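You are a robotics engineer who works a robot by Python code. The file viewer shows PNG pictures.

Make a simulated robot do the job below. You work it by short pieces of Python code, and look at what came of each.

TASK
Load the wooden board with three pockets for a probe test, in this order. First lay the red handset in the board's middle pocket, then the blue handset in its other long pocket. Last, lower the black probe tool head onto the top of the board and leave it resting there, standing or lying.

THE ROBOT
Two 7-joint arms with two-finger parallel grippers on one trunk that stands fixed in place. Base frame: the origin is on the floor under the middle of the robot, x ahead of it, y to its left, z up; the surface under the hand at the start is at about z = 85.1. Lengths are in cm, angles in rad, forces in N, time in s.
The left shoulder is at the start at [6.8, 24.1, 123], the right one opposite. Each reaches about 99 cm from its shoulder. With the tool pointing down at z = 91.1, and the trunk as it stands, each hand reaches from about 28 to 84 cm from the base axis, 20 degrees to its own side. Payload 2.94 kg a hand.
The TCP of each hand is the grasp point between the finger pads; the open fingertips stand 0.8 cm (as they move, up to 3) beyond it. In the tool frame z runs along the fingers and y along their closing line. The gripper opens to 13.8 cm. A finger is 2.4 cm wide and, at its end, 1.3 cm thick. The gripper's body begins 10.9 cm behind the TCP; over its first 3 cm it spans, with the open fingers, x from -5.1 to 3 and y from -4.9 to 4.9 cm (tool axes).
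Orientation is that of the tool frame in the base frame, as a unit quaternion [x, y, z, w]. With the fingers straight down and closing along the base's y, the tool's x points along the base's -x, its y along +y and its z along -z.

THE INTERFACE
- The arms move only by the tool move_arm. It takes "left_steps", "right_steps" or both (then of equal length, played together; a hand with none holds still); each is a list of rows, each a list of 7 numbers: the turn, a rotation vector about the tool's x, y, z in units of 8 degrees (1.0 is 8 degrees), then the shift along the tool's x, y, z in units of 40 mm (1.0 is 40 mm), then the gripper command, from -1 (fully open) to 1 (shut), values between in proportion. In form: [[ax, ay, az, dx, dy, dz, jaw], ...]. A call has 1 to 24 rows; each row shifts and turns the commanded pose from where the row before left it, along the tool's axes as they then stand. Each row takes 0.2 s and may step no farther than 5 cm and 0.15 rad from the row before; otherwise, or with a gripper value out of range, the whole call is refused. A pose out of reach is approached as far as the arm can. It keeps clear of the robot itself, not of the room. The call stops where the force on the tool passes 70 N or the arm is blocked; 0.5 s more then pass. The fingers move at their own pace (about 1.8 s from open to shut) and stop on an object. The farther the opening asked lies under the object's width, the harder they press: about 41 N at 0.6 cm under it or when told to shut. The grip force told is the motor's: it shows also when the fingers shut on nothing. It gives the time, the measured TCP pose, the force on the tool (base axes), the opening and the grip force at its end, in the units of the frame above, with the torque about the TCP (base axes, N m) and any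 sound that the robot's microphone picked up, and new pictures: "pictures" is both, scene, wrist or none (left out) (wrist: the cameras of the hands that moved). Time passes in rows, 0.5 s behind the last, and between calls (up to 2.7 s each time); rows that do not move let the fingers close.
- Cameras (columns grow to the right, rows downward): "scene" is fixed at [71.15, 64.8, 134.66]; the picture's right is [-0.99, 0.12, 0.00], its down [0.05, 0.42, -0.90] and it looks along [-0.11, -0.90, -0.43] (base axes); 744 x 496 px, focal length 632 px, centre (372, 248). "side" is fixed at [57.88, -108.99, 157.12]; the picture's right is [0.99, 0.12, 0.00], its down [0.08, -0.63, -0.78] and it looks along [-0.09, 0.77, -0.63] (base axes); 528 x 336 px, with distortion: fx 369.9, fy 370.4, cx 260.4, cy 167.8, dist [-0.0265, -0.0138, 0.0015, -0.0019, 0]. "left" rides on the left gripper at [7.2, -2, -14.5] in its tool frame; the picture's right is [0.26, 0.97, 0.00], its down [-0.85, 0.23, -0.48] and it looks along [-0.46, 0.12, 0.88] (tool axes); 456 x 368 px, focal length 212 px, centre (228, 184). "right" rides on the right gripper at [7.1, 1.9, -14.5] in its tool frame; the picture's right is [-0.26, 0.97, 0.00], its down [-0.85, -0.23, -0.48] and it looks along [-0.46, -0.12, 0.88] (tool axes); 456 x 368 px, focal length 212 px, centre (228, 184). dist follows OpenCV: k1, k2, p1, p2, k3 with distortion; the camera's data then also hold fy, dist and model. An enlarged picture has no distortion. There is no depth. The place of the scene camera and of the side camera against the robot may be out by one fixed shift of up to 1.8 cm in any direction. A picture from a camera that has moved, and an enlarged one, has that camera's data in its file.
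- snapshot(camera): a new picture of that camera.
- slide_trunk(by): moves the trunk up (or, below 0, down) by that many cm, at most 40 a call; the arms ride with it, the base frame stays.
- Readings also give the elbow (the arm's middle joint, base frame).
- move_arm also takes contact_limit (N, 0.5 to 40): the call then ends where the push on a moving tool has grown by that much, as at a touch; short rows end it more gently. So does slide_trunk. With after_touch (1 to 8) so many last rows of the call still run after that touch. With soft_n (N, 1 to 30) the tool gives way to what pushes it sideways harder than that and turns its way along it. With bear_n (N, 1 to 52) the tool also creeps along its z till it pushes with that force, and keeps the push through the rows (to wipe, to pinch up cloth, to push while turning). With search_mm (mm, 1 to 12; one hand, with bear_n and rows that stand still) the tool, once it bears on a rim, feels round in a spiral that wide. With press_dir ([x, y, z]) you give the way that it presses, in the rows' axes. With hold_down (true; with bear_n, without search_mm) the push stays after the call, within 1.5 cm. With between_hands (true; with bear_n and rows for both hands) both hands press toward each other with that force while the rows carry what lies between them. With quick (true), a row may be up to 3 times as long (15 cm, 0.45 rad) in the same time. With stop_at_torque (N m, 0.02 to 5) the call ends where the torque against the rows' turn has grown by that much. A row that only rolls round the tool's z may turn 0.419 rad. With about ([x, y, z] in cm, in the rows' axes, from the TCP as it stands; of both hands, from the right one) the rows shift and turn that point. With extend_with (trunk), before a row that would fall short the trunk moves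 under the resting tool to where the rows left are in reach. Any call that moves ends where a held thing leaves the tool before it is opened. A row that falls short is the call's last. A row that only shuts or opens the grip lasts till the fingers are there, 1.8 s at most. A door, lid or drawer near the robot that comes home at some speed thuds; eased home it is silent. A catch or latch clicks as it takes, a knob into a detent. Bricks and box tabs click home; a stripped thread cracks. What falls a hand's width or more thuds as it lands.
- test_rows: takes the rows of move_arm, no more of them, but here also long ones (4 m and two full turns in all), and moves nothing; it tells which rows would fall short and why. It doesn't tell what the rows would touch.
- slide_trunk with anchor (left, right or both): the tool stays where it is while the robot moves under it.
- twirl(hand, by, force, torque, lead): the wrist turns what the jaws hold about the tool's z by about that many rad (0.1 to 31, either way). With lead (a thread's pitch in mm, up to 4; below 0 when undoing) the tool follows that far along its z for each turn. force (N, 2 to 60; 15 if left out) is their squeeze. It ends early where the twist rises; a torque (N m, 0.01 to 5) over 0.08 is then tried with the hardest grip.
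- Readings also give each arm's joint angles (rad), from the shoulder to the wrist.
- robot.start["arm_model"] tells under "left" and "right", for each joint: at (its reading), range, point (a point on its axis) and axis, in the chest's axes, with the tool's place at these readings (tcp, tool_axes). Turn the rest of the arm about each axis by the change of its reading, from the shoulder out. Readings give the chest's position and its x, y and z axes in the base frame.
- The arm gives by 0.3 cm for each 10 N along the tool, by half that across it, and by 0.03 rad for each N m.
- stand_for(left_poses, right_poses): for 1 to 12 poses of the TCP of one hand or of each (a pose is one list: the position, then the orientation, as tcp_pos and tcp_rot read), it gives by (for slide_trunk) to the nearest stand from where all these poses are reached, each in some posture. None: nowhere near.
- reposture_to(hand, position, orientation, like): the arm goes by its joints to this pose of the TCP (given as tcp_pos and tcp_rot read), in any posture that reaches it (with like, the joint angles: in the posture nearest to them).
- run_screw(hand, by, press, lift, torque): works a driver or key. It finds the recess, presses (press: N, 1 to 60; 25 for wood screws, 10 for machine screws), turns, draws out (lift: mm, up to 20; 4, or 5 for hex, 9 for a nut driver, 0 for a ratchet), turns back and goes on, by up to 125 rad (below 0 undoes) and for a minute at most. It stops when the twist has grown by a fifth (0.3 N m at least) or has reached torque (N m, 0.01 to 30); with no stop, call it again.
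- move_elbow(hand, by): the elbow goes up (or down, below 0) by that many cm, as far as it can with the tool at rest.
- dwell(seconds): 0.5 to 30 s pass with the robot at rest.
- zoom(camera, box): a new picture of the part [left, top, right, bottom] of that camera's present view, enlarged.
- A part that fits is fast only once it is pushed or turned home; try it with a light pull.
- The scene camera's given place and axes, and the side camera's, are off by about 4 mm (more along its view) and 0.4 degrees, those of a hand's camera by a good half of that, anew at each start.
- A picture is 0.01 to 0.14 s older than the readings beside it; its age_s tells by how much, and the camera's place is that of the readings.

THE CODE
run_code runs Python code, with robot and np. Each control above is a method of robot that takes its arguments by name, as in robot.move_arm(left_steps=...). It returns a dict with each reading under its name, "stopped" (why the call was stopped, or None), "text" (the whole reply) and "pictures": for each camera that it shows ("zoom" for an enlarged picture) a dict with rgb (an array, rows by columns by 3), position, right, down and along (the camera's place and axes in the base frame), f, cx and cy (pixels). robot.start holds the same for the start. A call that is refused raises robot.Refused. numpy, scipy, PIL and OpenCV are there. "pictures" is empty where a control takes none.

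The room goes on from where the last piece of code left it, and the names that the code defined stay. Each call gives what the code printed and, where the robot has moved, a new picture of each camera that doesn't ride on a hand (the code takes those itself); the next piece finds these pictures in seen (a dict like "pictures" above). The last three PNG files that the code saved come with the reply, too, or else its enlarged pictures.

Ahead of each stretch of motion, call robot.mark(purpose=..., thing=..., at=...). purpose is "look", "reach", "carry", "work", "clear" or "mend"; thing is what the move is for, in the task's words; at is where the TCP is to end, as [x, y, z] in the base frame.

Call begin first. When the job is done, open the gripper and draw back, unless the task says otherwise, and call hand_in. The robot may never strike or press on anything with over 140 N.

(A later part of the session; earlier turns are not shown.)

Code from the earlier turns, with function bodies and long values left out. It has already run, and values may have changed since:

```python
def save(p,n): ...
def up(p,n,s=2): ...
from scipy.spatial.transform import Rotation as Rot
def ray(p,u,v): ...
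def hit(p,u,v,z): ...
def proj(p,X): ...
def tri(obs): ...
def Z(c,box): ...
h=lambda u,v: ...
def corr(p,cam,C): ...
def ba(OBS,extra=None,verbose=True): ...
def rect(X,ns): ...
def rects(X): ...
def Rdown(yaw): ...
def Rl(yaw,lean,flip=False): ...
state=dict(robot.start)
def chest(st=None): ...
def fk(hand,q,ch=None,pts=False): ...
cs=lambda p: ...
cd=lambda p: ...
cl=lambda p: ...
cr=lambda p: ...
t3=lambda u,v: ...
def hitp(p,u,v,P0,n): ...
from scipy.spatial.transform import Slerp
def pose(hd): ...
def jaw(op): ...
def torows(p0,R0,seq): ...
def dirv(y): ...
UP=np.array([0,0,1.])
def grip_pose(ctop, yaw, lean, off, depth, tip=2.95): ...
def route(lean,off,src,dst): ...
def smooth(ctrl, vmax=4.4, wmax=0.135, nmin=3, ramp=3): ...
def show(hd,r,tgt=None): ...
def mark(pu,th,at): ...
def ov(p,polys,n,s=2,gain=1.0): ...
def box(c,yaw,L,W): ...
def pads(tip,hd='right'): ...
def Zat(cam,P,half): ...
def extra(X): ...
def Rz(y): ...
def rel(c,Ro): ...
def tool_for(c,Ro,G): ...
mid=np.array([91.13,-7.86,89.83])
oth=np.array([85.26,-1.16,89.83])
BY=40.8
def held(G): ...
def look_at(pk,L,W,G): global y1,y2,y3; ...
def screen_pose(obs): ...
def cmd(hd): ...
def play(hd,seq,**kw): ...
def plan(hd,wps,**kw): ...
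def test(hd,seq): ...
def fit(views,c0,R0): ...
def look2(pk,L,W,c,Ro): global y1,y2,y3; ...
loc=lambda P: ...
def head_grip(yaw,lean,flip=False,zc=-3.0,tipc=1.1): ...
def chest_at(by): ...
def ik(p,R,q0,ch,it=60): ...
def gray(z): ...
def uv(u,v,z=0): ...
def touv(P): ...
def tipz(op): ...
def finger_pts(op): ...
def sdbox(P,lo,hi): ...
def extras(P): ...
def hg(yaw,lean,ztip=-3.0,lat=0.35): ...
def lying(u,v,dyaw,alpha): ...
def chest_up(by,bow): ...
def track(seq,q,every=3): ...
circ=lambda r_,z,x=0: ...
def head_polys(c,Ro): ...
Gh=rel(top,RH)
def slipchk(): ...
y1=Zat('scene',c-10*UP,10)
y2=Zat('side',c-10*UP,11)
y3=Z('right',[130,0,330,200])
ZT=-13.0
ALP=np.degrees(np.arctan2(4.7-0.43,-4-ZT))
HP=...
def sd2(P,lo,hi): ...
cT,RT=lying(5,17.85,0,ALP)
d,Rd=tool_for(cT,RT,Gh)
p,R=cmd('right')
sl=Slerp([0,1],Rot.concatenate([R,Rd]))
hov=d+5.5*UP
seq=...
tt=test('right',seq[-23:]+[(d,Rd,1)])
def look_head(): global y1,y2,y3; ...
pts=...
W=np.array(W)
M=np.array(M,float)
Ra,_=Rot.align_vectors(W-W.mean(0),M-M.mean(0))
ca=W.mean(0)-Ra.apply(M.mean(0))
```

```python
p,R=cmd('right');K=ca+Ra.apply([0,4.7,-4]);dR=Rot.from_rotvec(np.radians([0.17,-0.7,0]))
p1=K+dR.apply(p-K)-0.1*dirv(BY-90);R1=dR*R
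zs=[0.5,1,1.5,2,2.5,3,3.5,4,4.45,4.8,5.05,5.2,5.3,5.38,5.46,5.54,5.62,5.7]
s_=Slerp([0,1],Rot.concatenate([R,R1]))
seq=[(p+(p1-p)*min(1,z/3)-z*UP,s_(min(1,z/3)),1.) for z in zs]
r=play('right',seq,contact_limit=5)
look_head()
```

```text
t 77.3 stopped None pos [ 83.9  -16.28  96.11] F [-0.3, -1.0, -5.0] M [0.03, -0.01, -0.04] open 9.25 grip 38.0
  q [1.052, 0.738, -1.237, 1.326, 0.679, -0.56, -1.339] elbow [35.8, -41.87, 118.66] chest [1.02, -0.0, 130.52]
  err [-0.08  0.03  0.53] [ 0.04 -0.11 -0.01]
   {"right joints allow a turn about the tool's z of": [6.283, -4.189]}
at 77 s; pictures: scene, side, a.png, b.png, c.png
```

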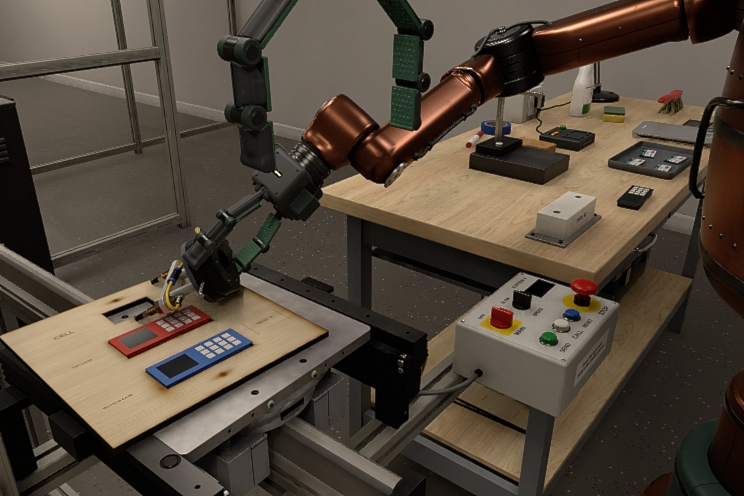

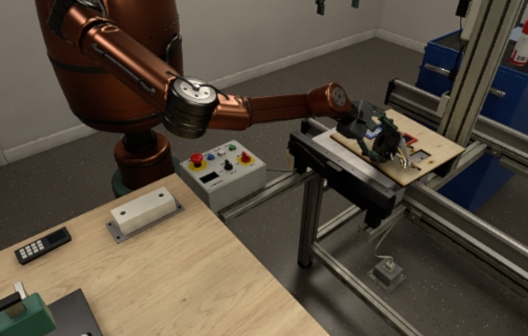

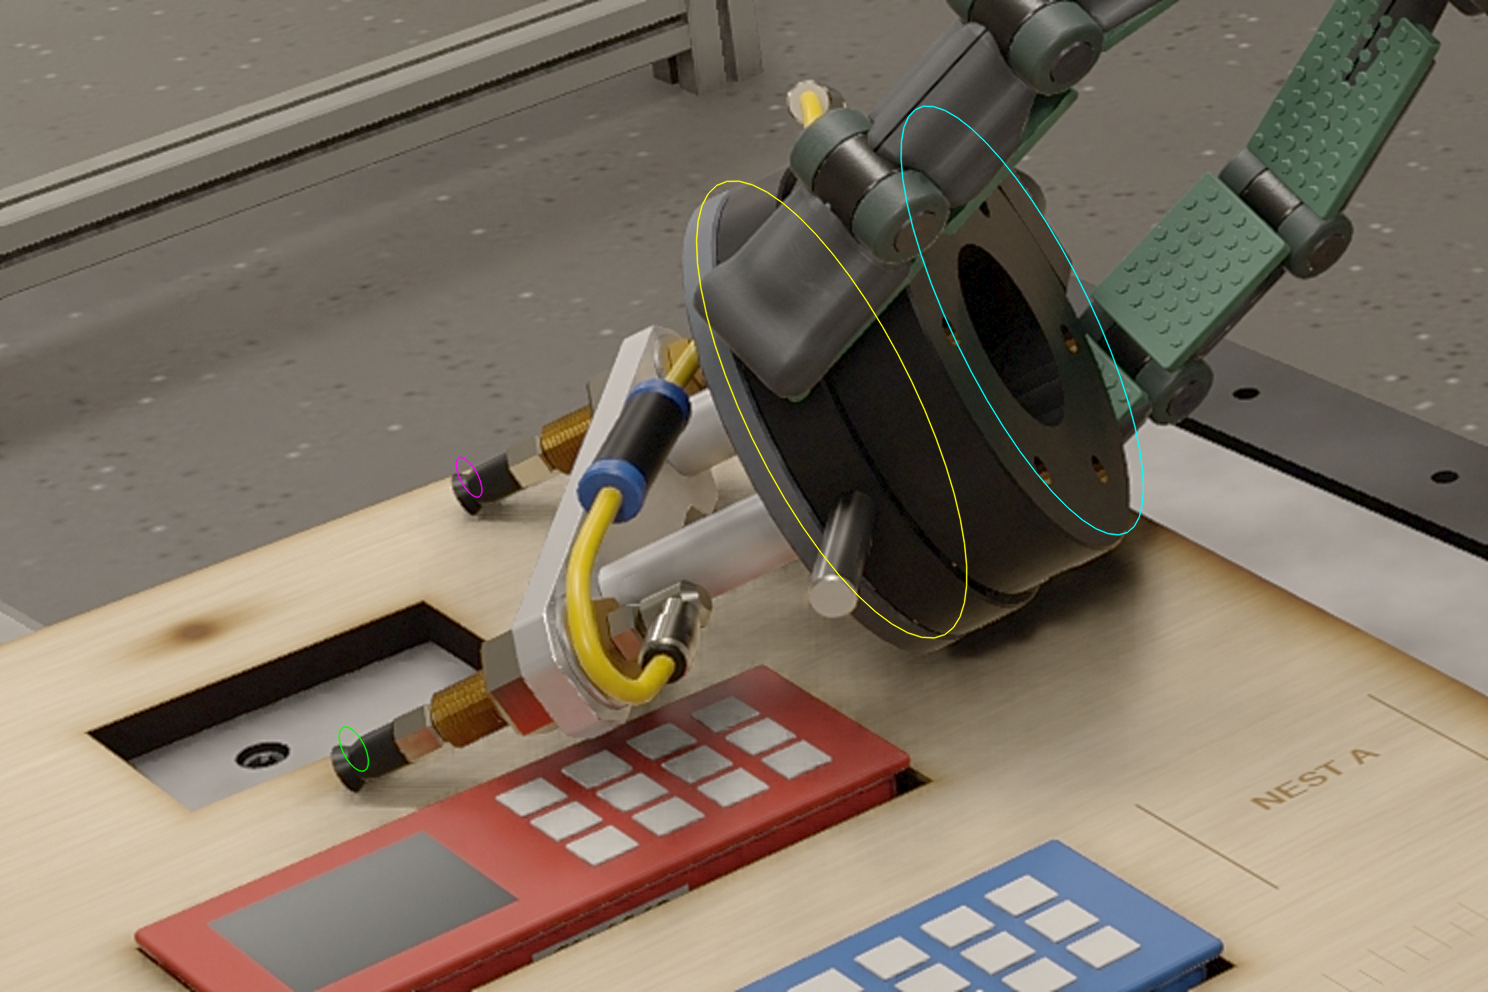

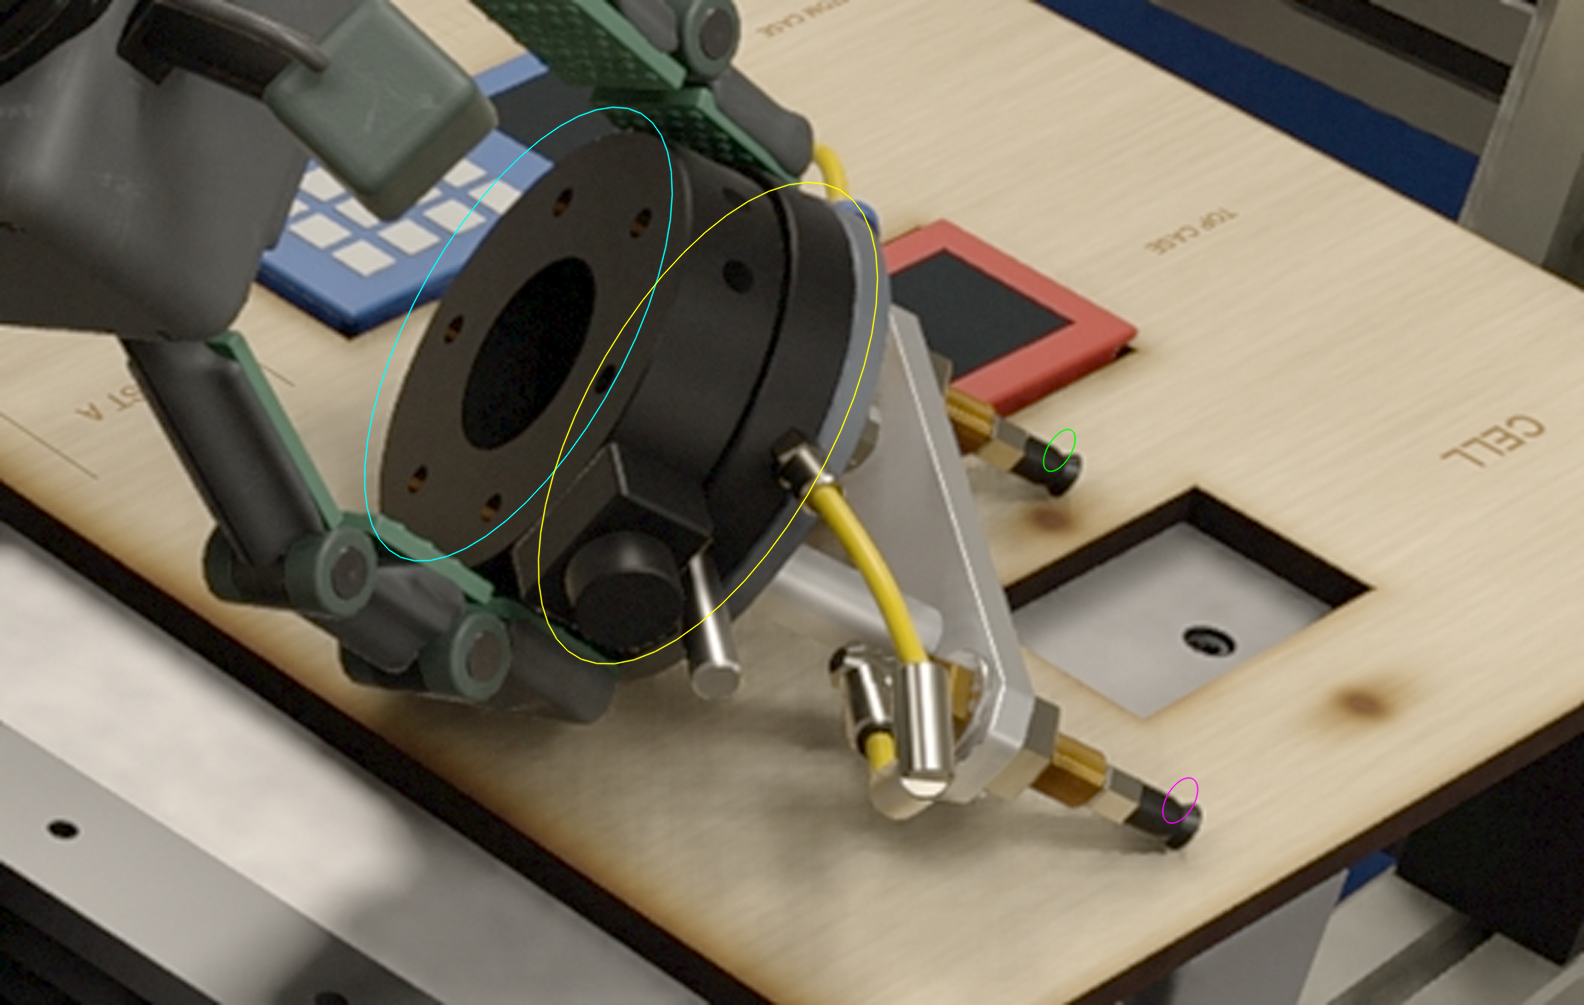

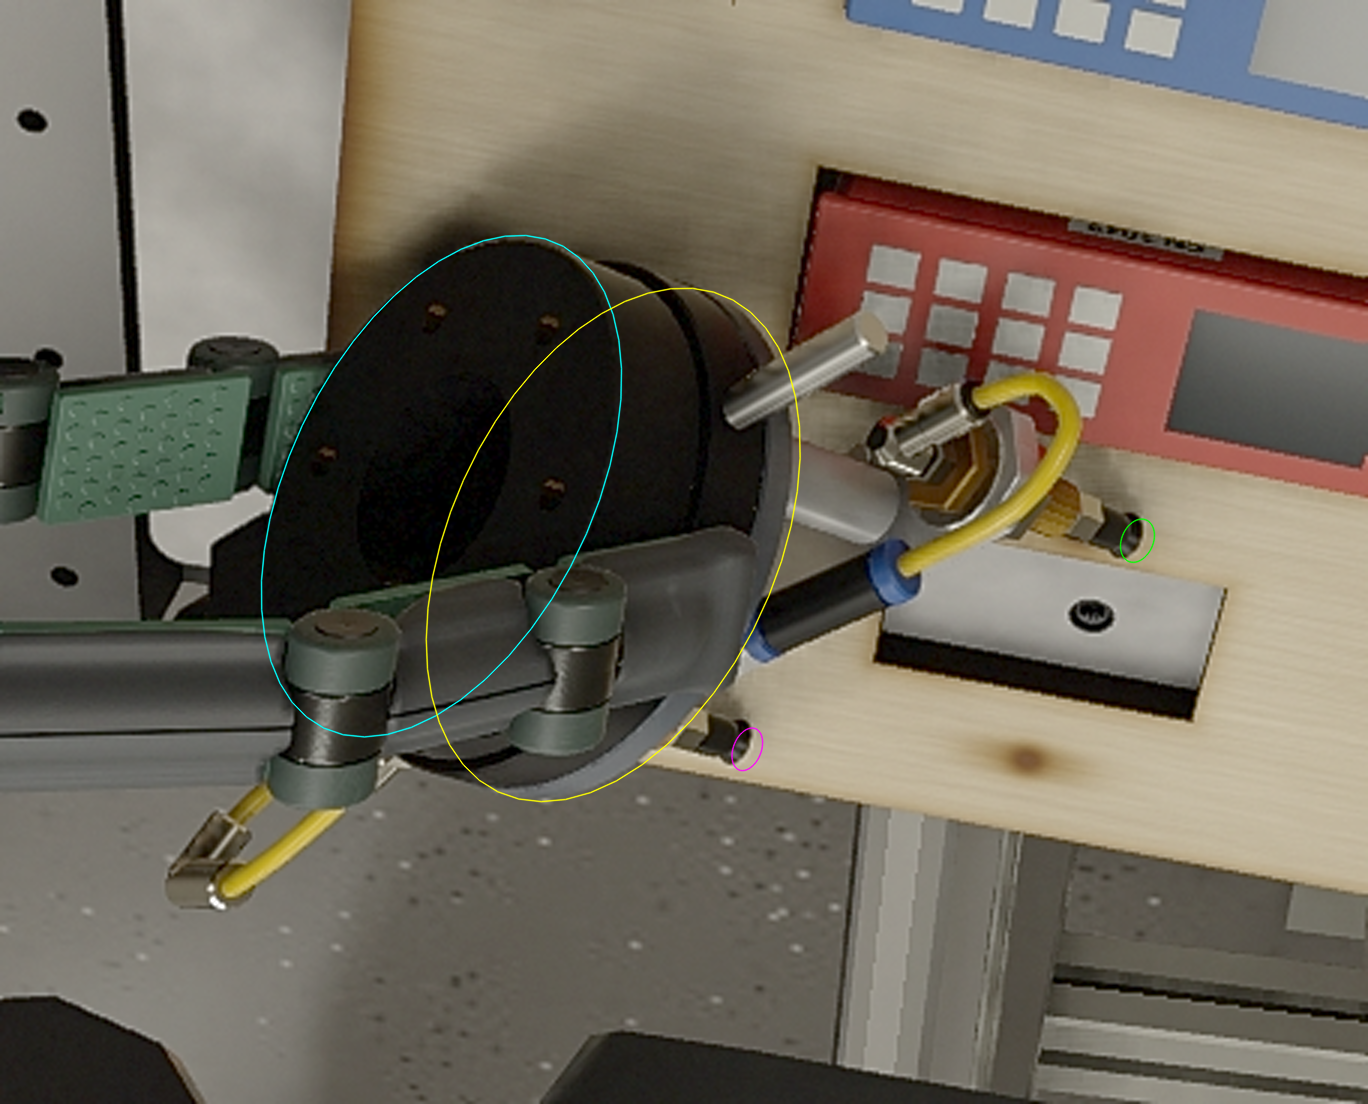

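```python
pts={'tip+':([5.25,0,ZT],(347,770),(1064,475)),'tip-':([-5.25,0,ZT],(467,494),(1183,826)),'top':([0,0,0],(1011,335),(528,353))}
def head_fit(pts):
    W=[];M=[]
    for k,(m,a,b) in pts.items():
        Xp,e=tri([(cs(y1),*h(*a)),(cd(y2),*t3(*b))]);W.append(Xp);M.append(m);print(k,touv(Xp).round(2),e)
    W=np.array(W);M=np.array(M,float)
    Ra,_=Rot.align_vectors(W-W.mean(0),M-M.mean(0));ca=W.mean(0)-Ra.apply(M.mean(0))
    print(touv(ca+Ra.apply([[5.25,.43,ZT],[-5.25,.43,ZT],[0,4.7,-4]])).round(2));return ca,Ra
ca,Ra=head_fit(pts)
ta,Rta=tool_for(ca,Ra,Gh)
for op in (9.25,9.6,10,10.5,11,11.5,12,13):
    Q=touv(ta+Rta.apply(finger_pts(op)));print(op,Q[Q[:,2].argmin()].round(2))
w=Zat('side',uv(3,19,1),5);ov(cd(w),[],'a.png',3,2.0)
```

```text
tip+ [16.17 20.54  0.4 ] [0.01, 0.01]
tip- [ 9.22 28.48  0.4 ] [0.0, 0.0]
top [ 3.87 16.85  5.94] [0.0, 0.0]
[[ 1.602e+01  2.045e+01  1.000e-02]
 [ 9.120e+00  2.836e+01 -0.000e+00]
 [ 5.060e+00  1.786e+01 -0.000e+00]]
9.25 [ 1.83 19.11  0.07]
9.6 [1.650e+00 1.915e+01 1.000e-02]
10 [ 1.44 19.19 -0.06]
10.5 [ 1.17 19.24 -0.13]
11 [ 0.89 19.29 -0.19]
11.5 [ 0.6  19.33 -0.24]
12 [ 0.29 19.37 -0.29]
13 [-0.36 19.43 -0.33]
at 77 s; pictures: a.png
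```

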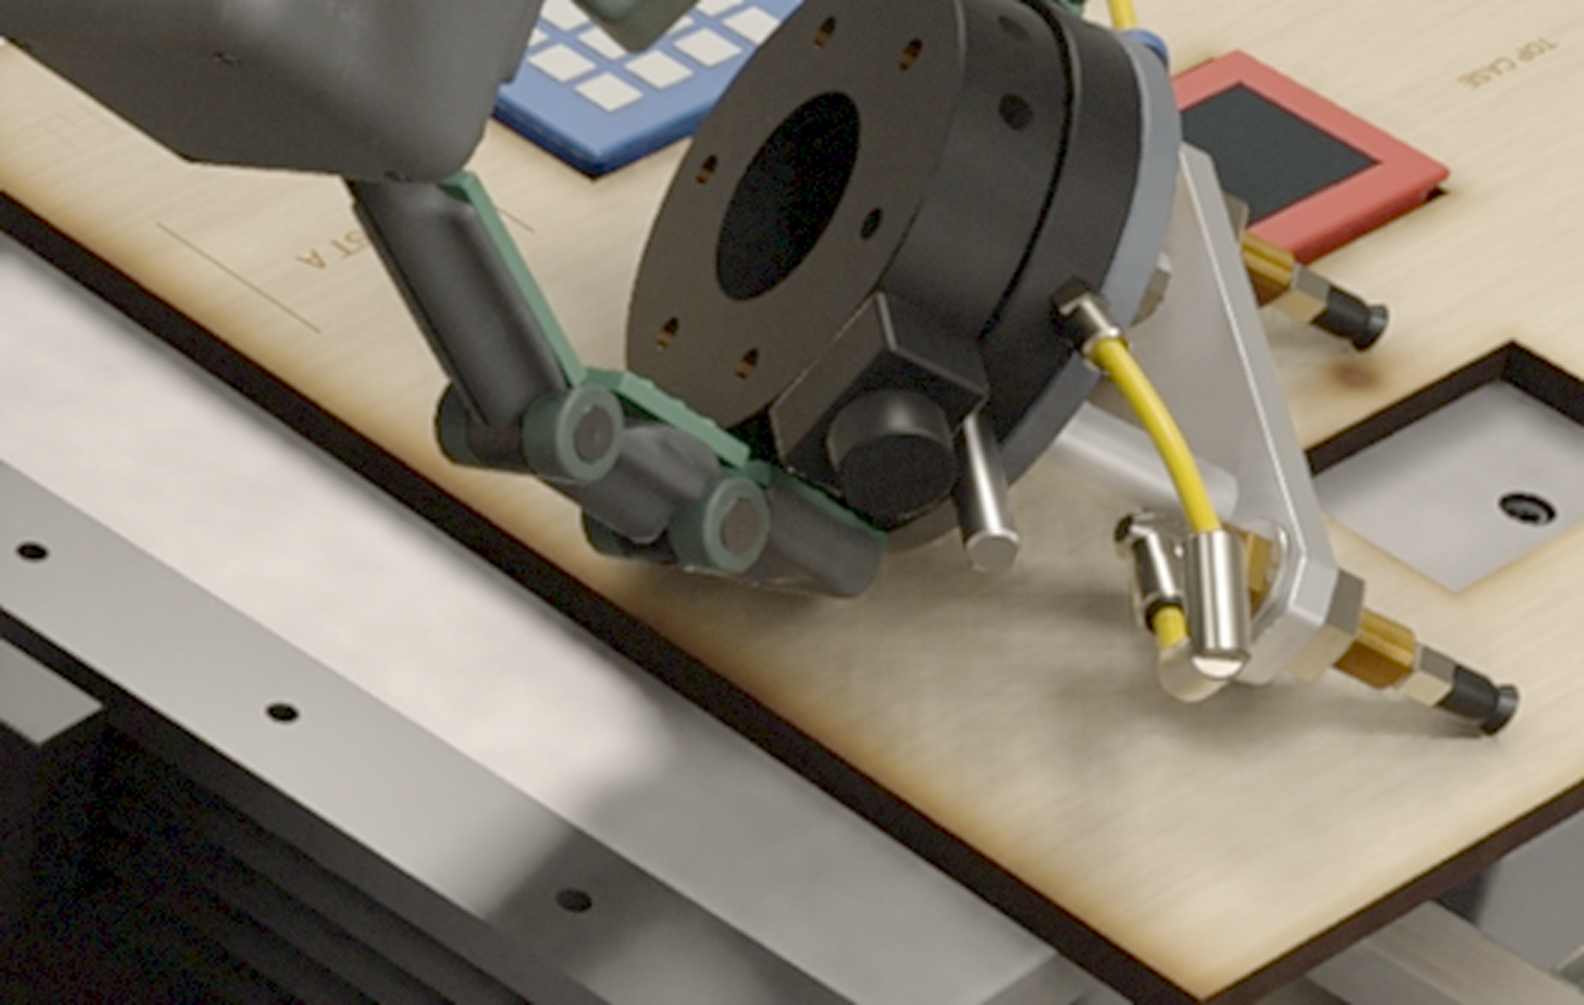

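```python
p,R=cmd('right')
out=p-12*R.apply([0,0,1])+5*UP
mark('clear','black probe tool head',out)
r=play('right',[(p+z*UP,R,jaw(o)) for z,o in((0.0,9.65),(0.04,10.0),(0.09,10.4),(0.14,10.9),(0.18,11.4))])
def look_fixed():
    global y1,y2,y3
    m=ca+Ra.apply([0,0,-6])
    y1=Zat('scene',m-1*UP,14);y2=Zat('side',m-1*UP,14);y3=Z('right',[110,20,350,240])
    pl=head_polys(ca,Ra)+[ca+Ra.apply(circ(.43,ZT,x)) for x in(5.25,-5.25)]
    ov(cs(y1),pl,'a.png',2,1.6);ov(cd(y2),pl,'b.png',3,1.6);ov(cr(y3),[],'c.png',3,1.8)
look_fixed()
```

```text
t 80.0 stopped None pos [ 83.9  -16.3   96.11] F [0.0, 0.0, 0.6] M [-0.01, 0.03, -0.02] open 11.33 grip 0.2
  q [1.058, 0.738, -1.243, 1.325, 0.688, -0.562, -1.344] elbow [35.74, -41.97, 118.63] chest [1.1, -0.05, 130.46]
  err [-0.08  0.01  0.35] [-0.16  0.09 -0.02]
   {"right joints allow a turn about the tool's z of": [6.283, -4.189]}
at 80 s; pictures: scene, side, a.png, b.png, c.png
```

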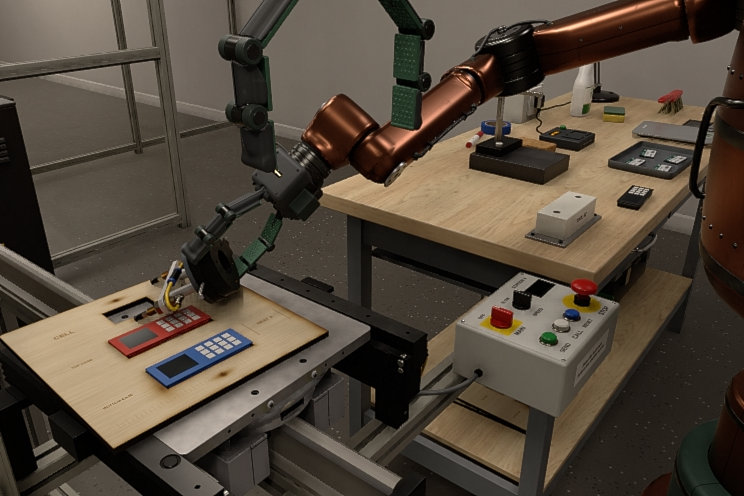

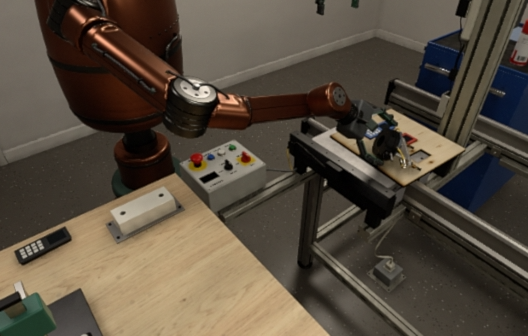

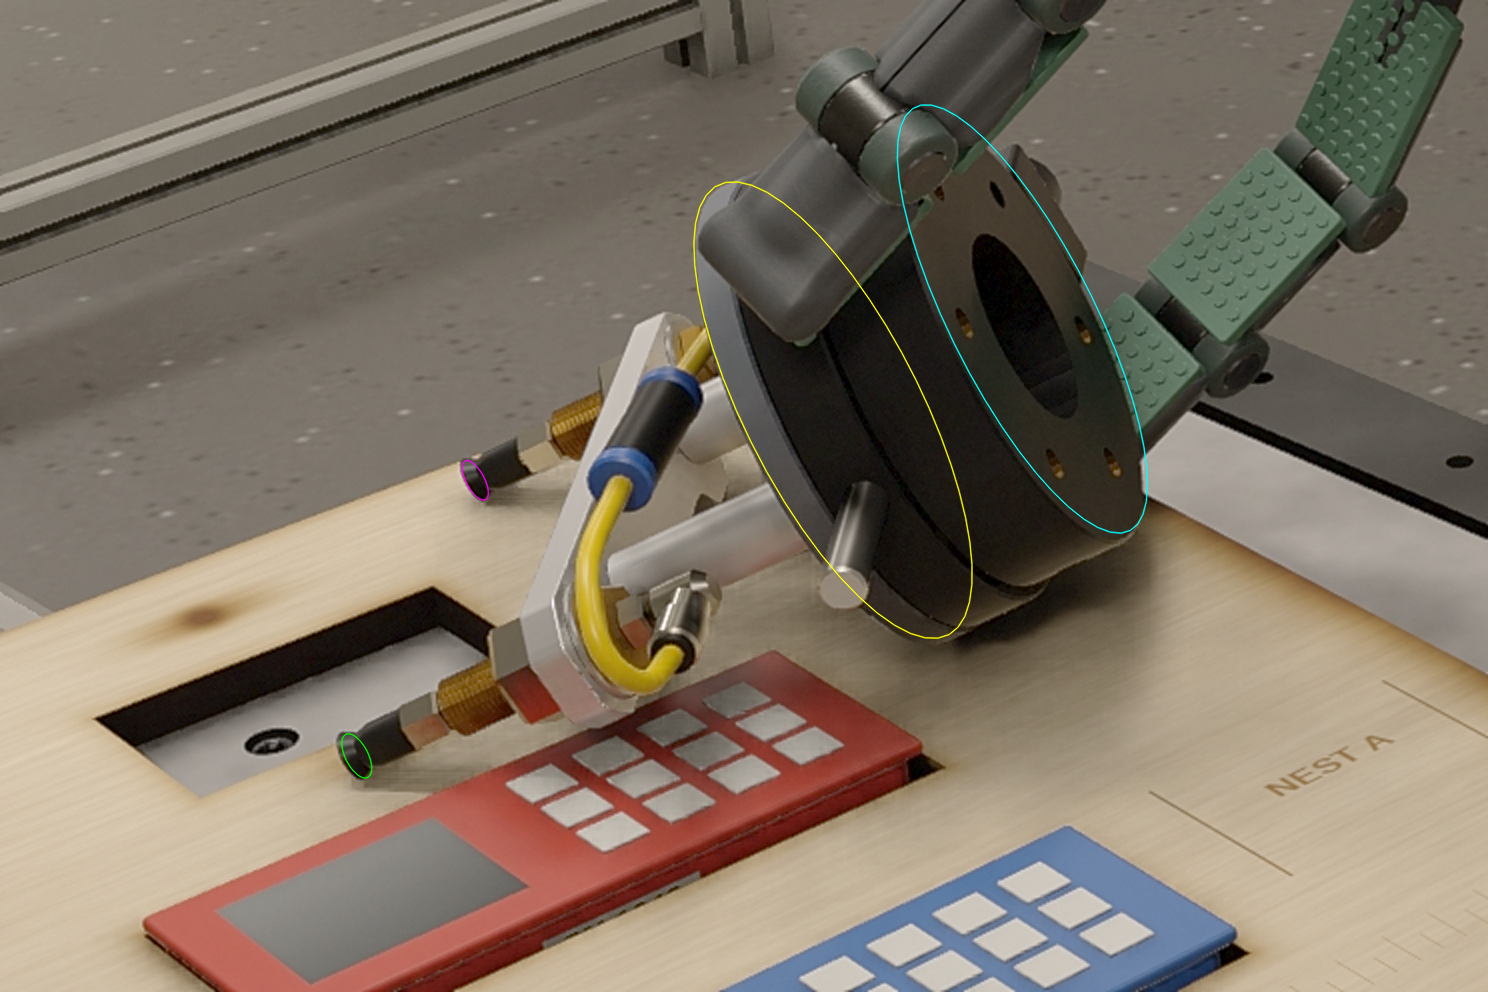

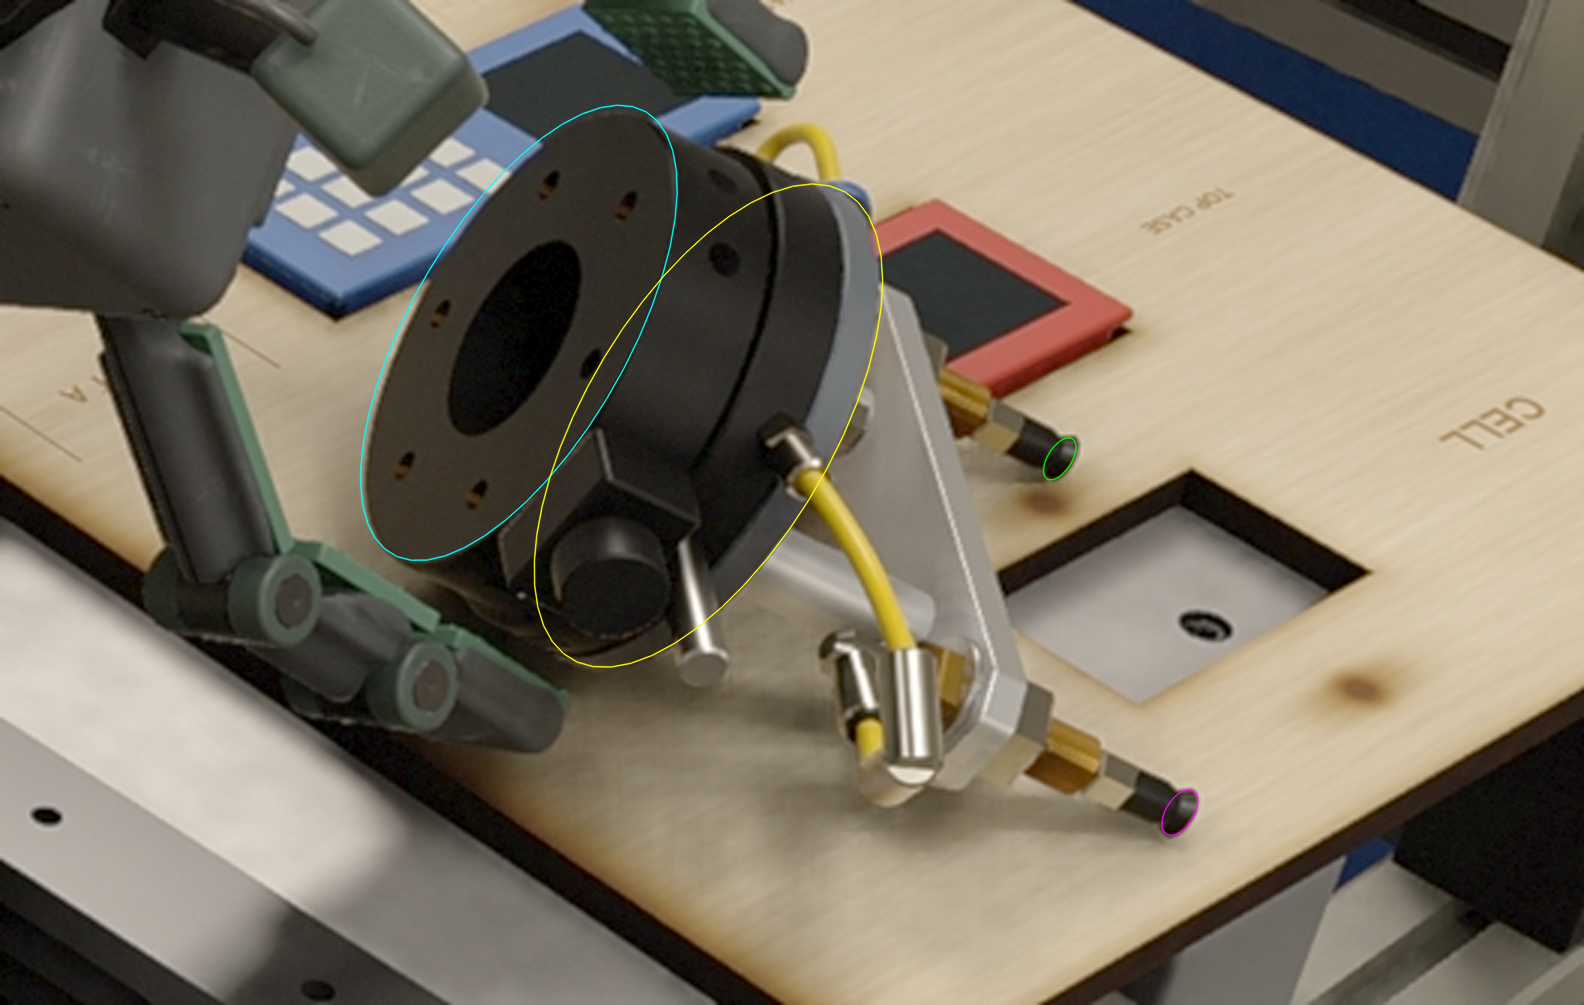

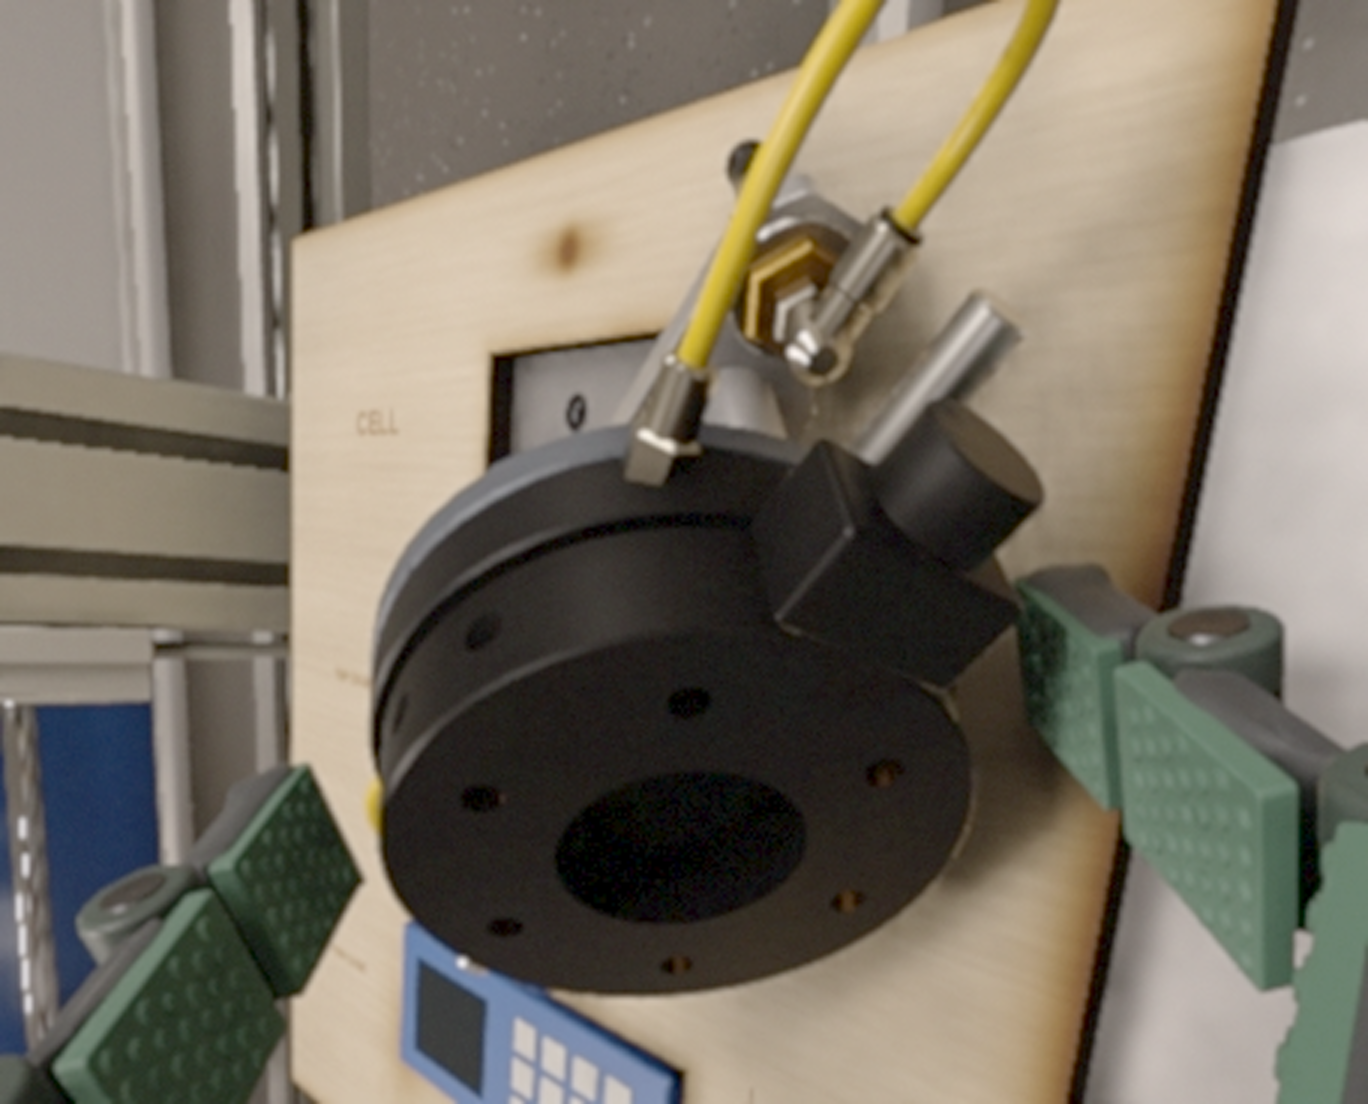

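```python
p,R=cmd('right');zt=R.apply([0,0,1])
out=p-20*zt+3*UP
seq=plan('right',[(p-12*zt,R,-1.),(out,R,-1.)],vmax=3.5,ramp=3);tt=test('right',seq);print(tt)
assert 'every row' in tt
mark('clear','black probe tool head',out);r=play('right',seq)
m=uv(12,15,2)
y1=Zat('scene',m,19);y2=Zat('side',m,19);y3=Zat('left',m,18)
pl=[ca+Ra.apply(circ(4.4,0)),box(mid+0.45*UP,BY,12.3,4.74),box(oth+0.45*UP,BY,12.3,4.74)]
ov(cs(y1),pl,'a.png',2,1.3);ov(cd(y2),pl,'b.png',3,1.3);ov(cl(y3),[],'c.png',3,1.3)
```

```text
every row is in reach
t 82.2 stopped None pos [ 69.74 -22.08 111.8 ] F [-0.9, -0.1, 0.6] M [0.0, 0.03, -0.01] open 13.66 grip 0.0
  q [1.044, 1.239, -1.112, 2.061, 0.754, -0.826, -1.18] elbow [26.65, -55.15, 128.68] chest [1.08, -0.06, 130.46]
  err [-0.04  0.03  0.21] [-0.09 -0.04 -0.02]
   {"right joints allow a turn about the tool's z of": [5.76, -3.316]}
at 82 s; pictures: scene, side, a.png, b.png, c.png
```

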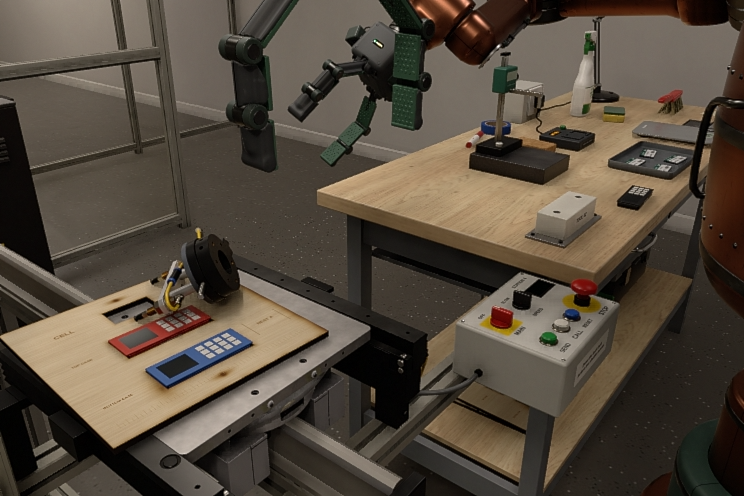

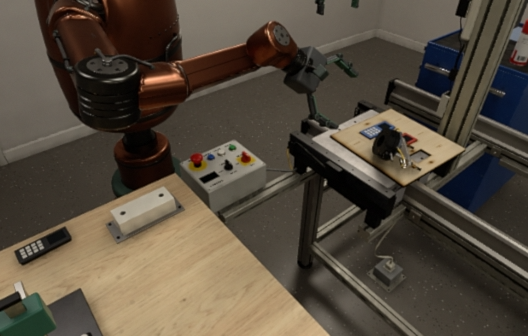

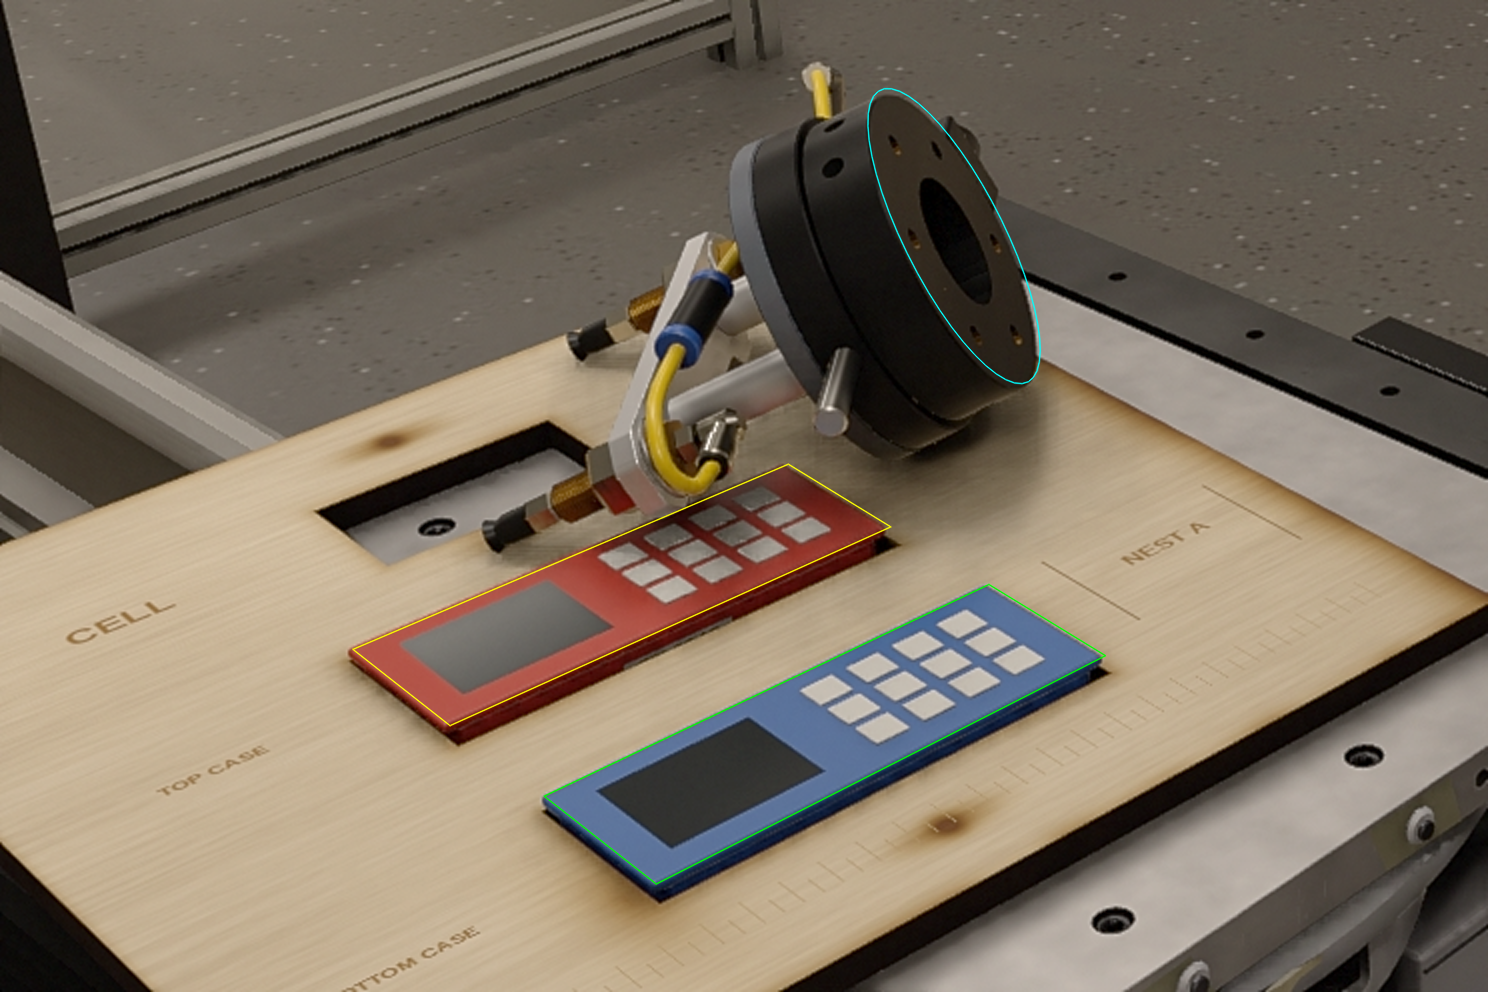

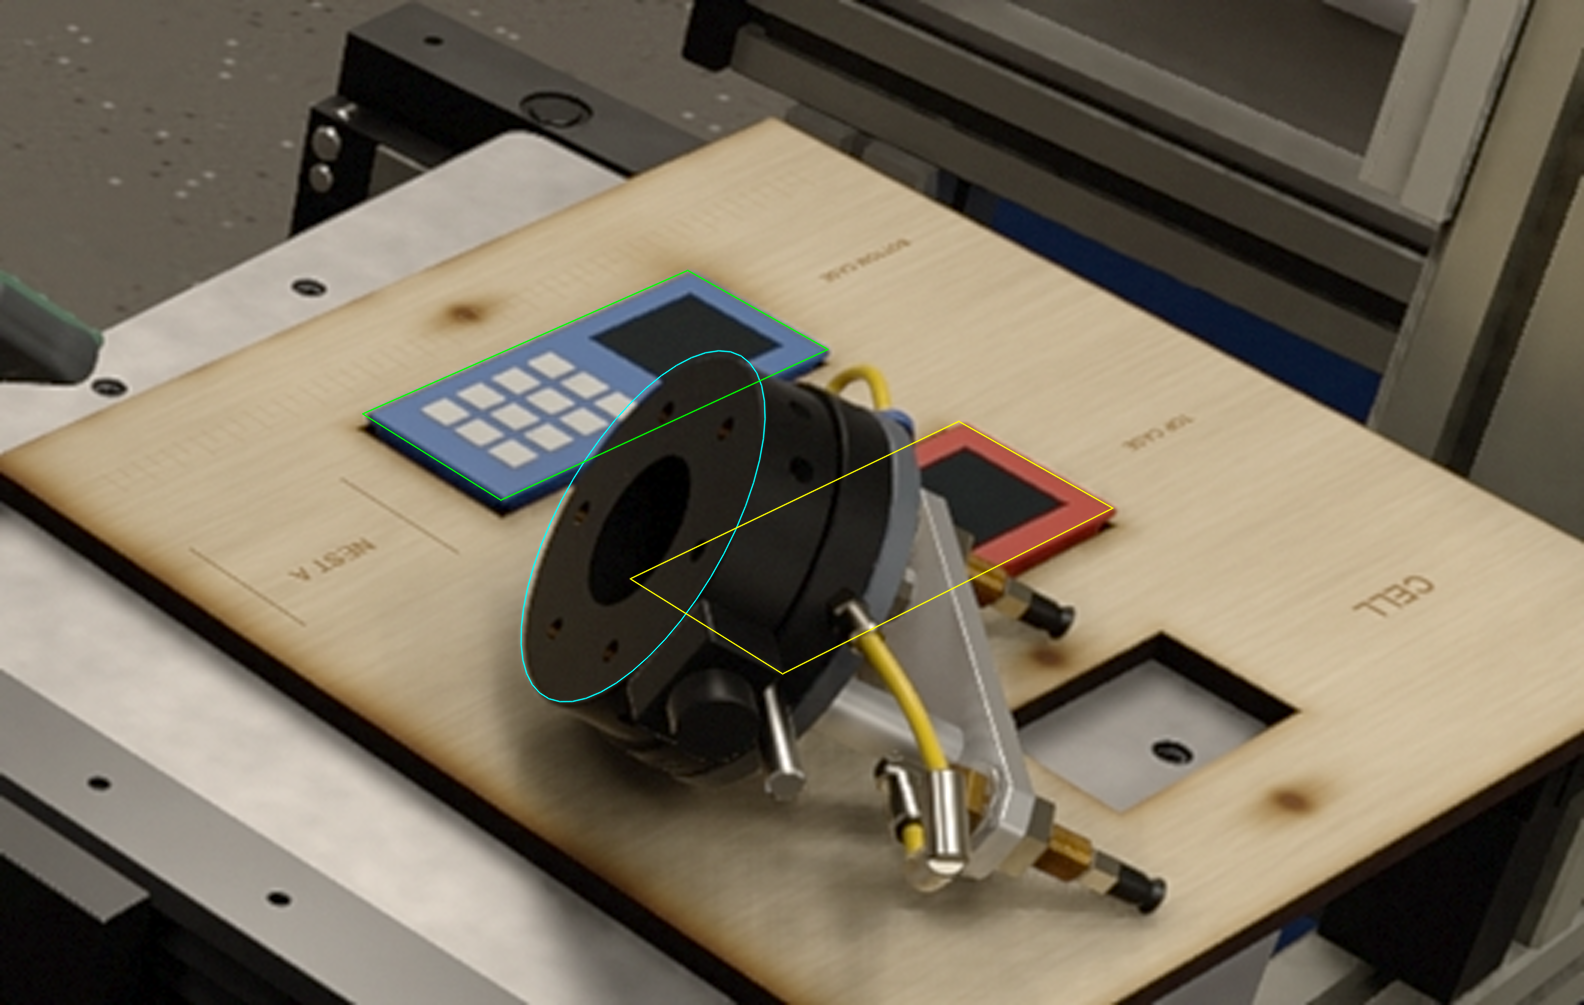

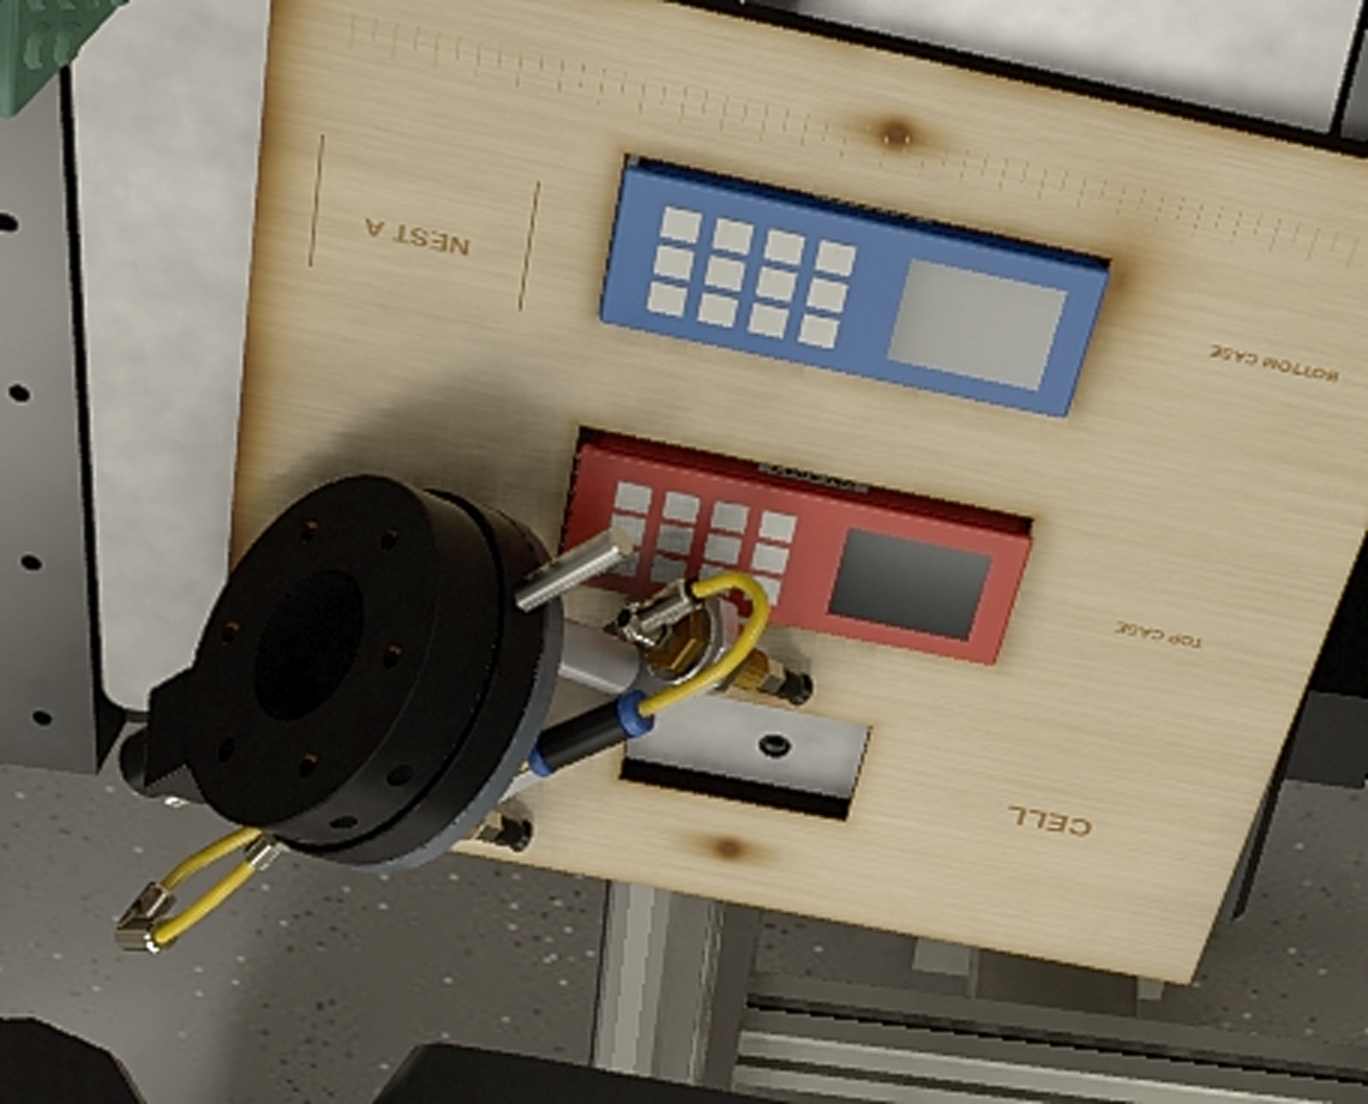

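Request:
hand_in()

```text
Handed in.
```

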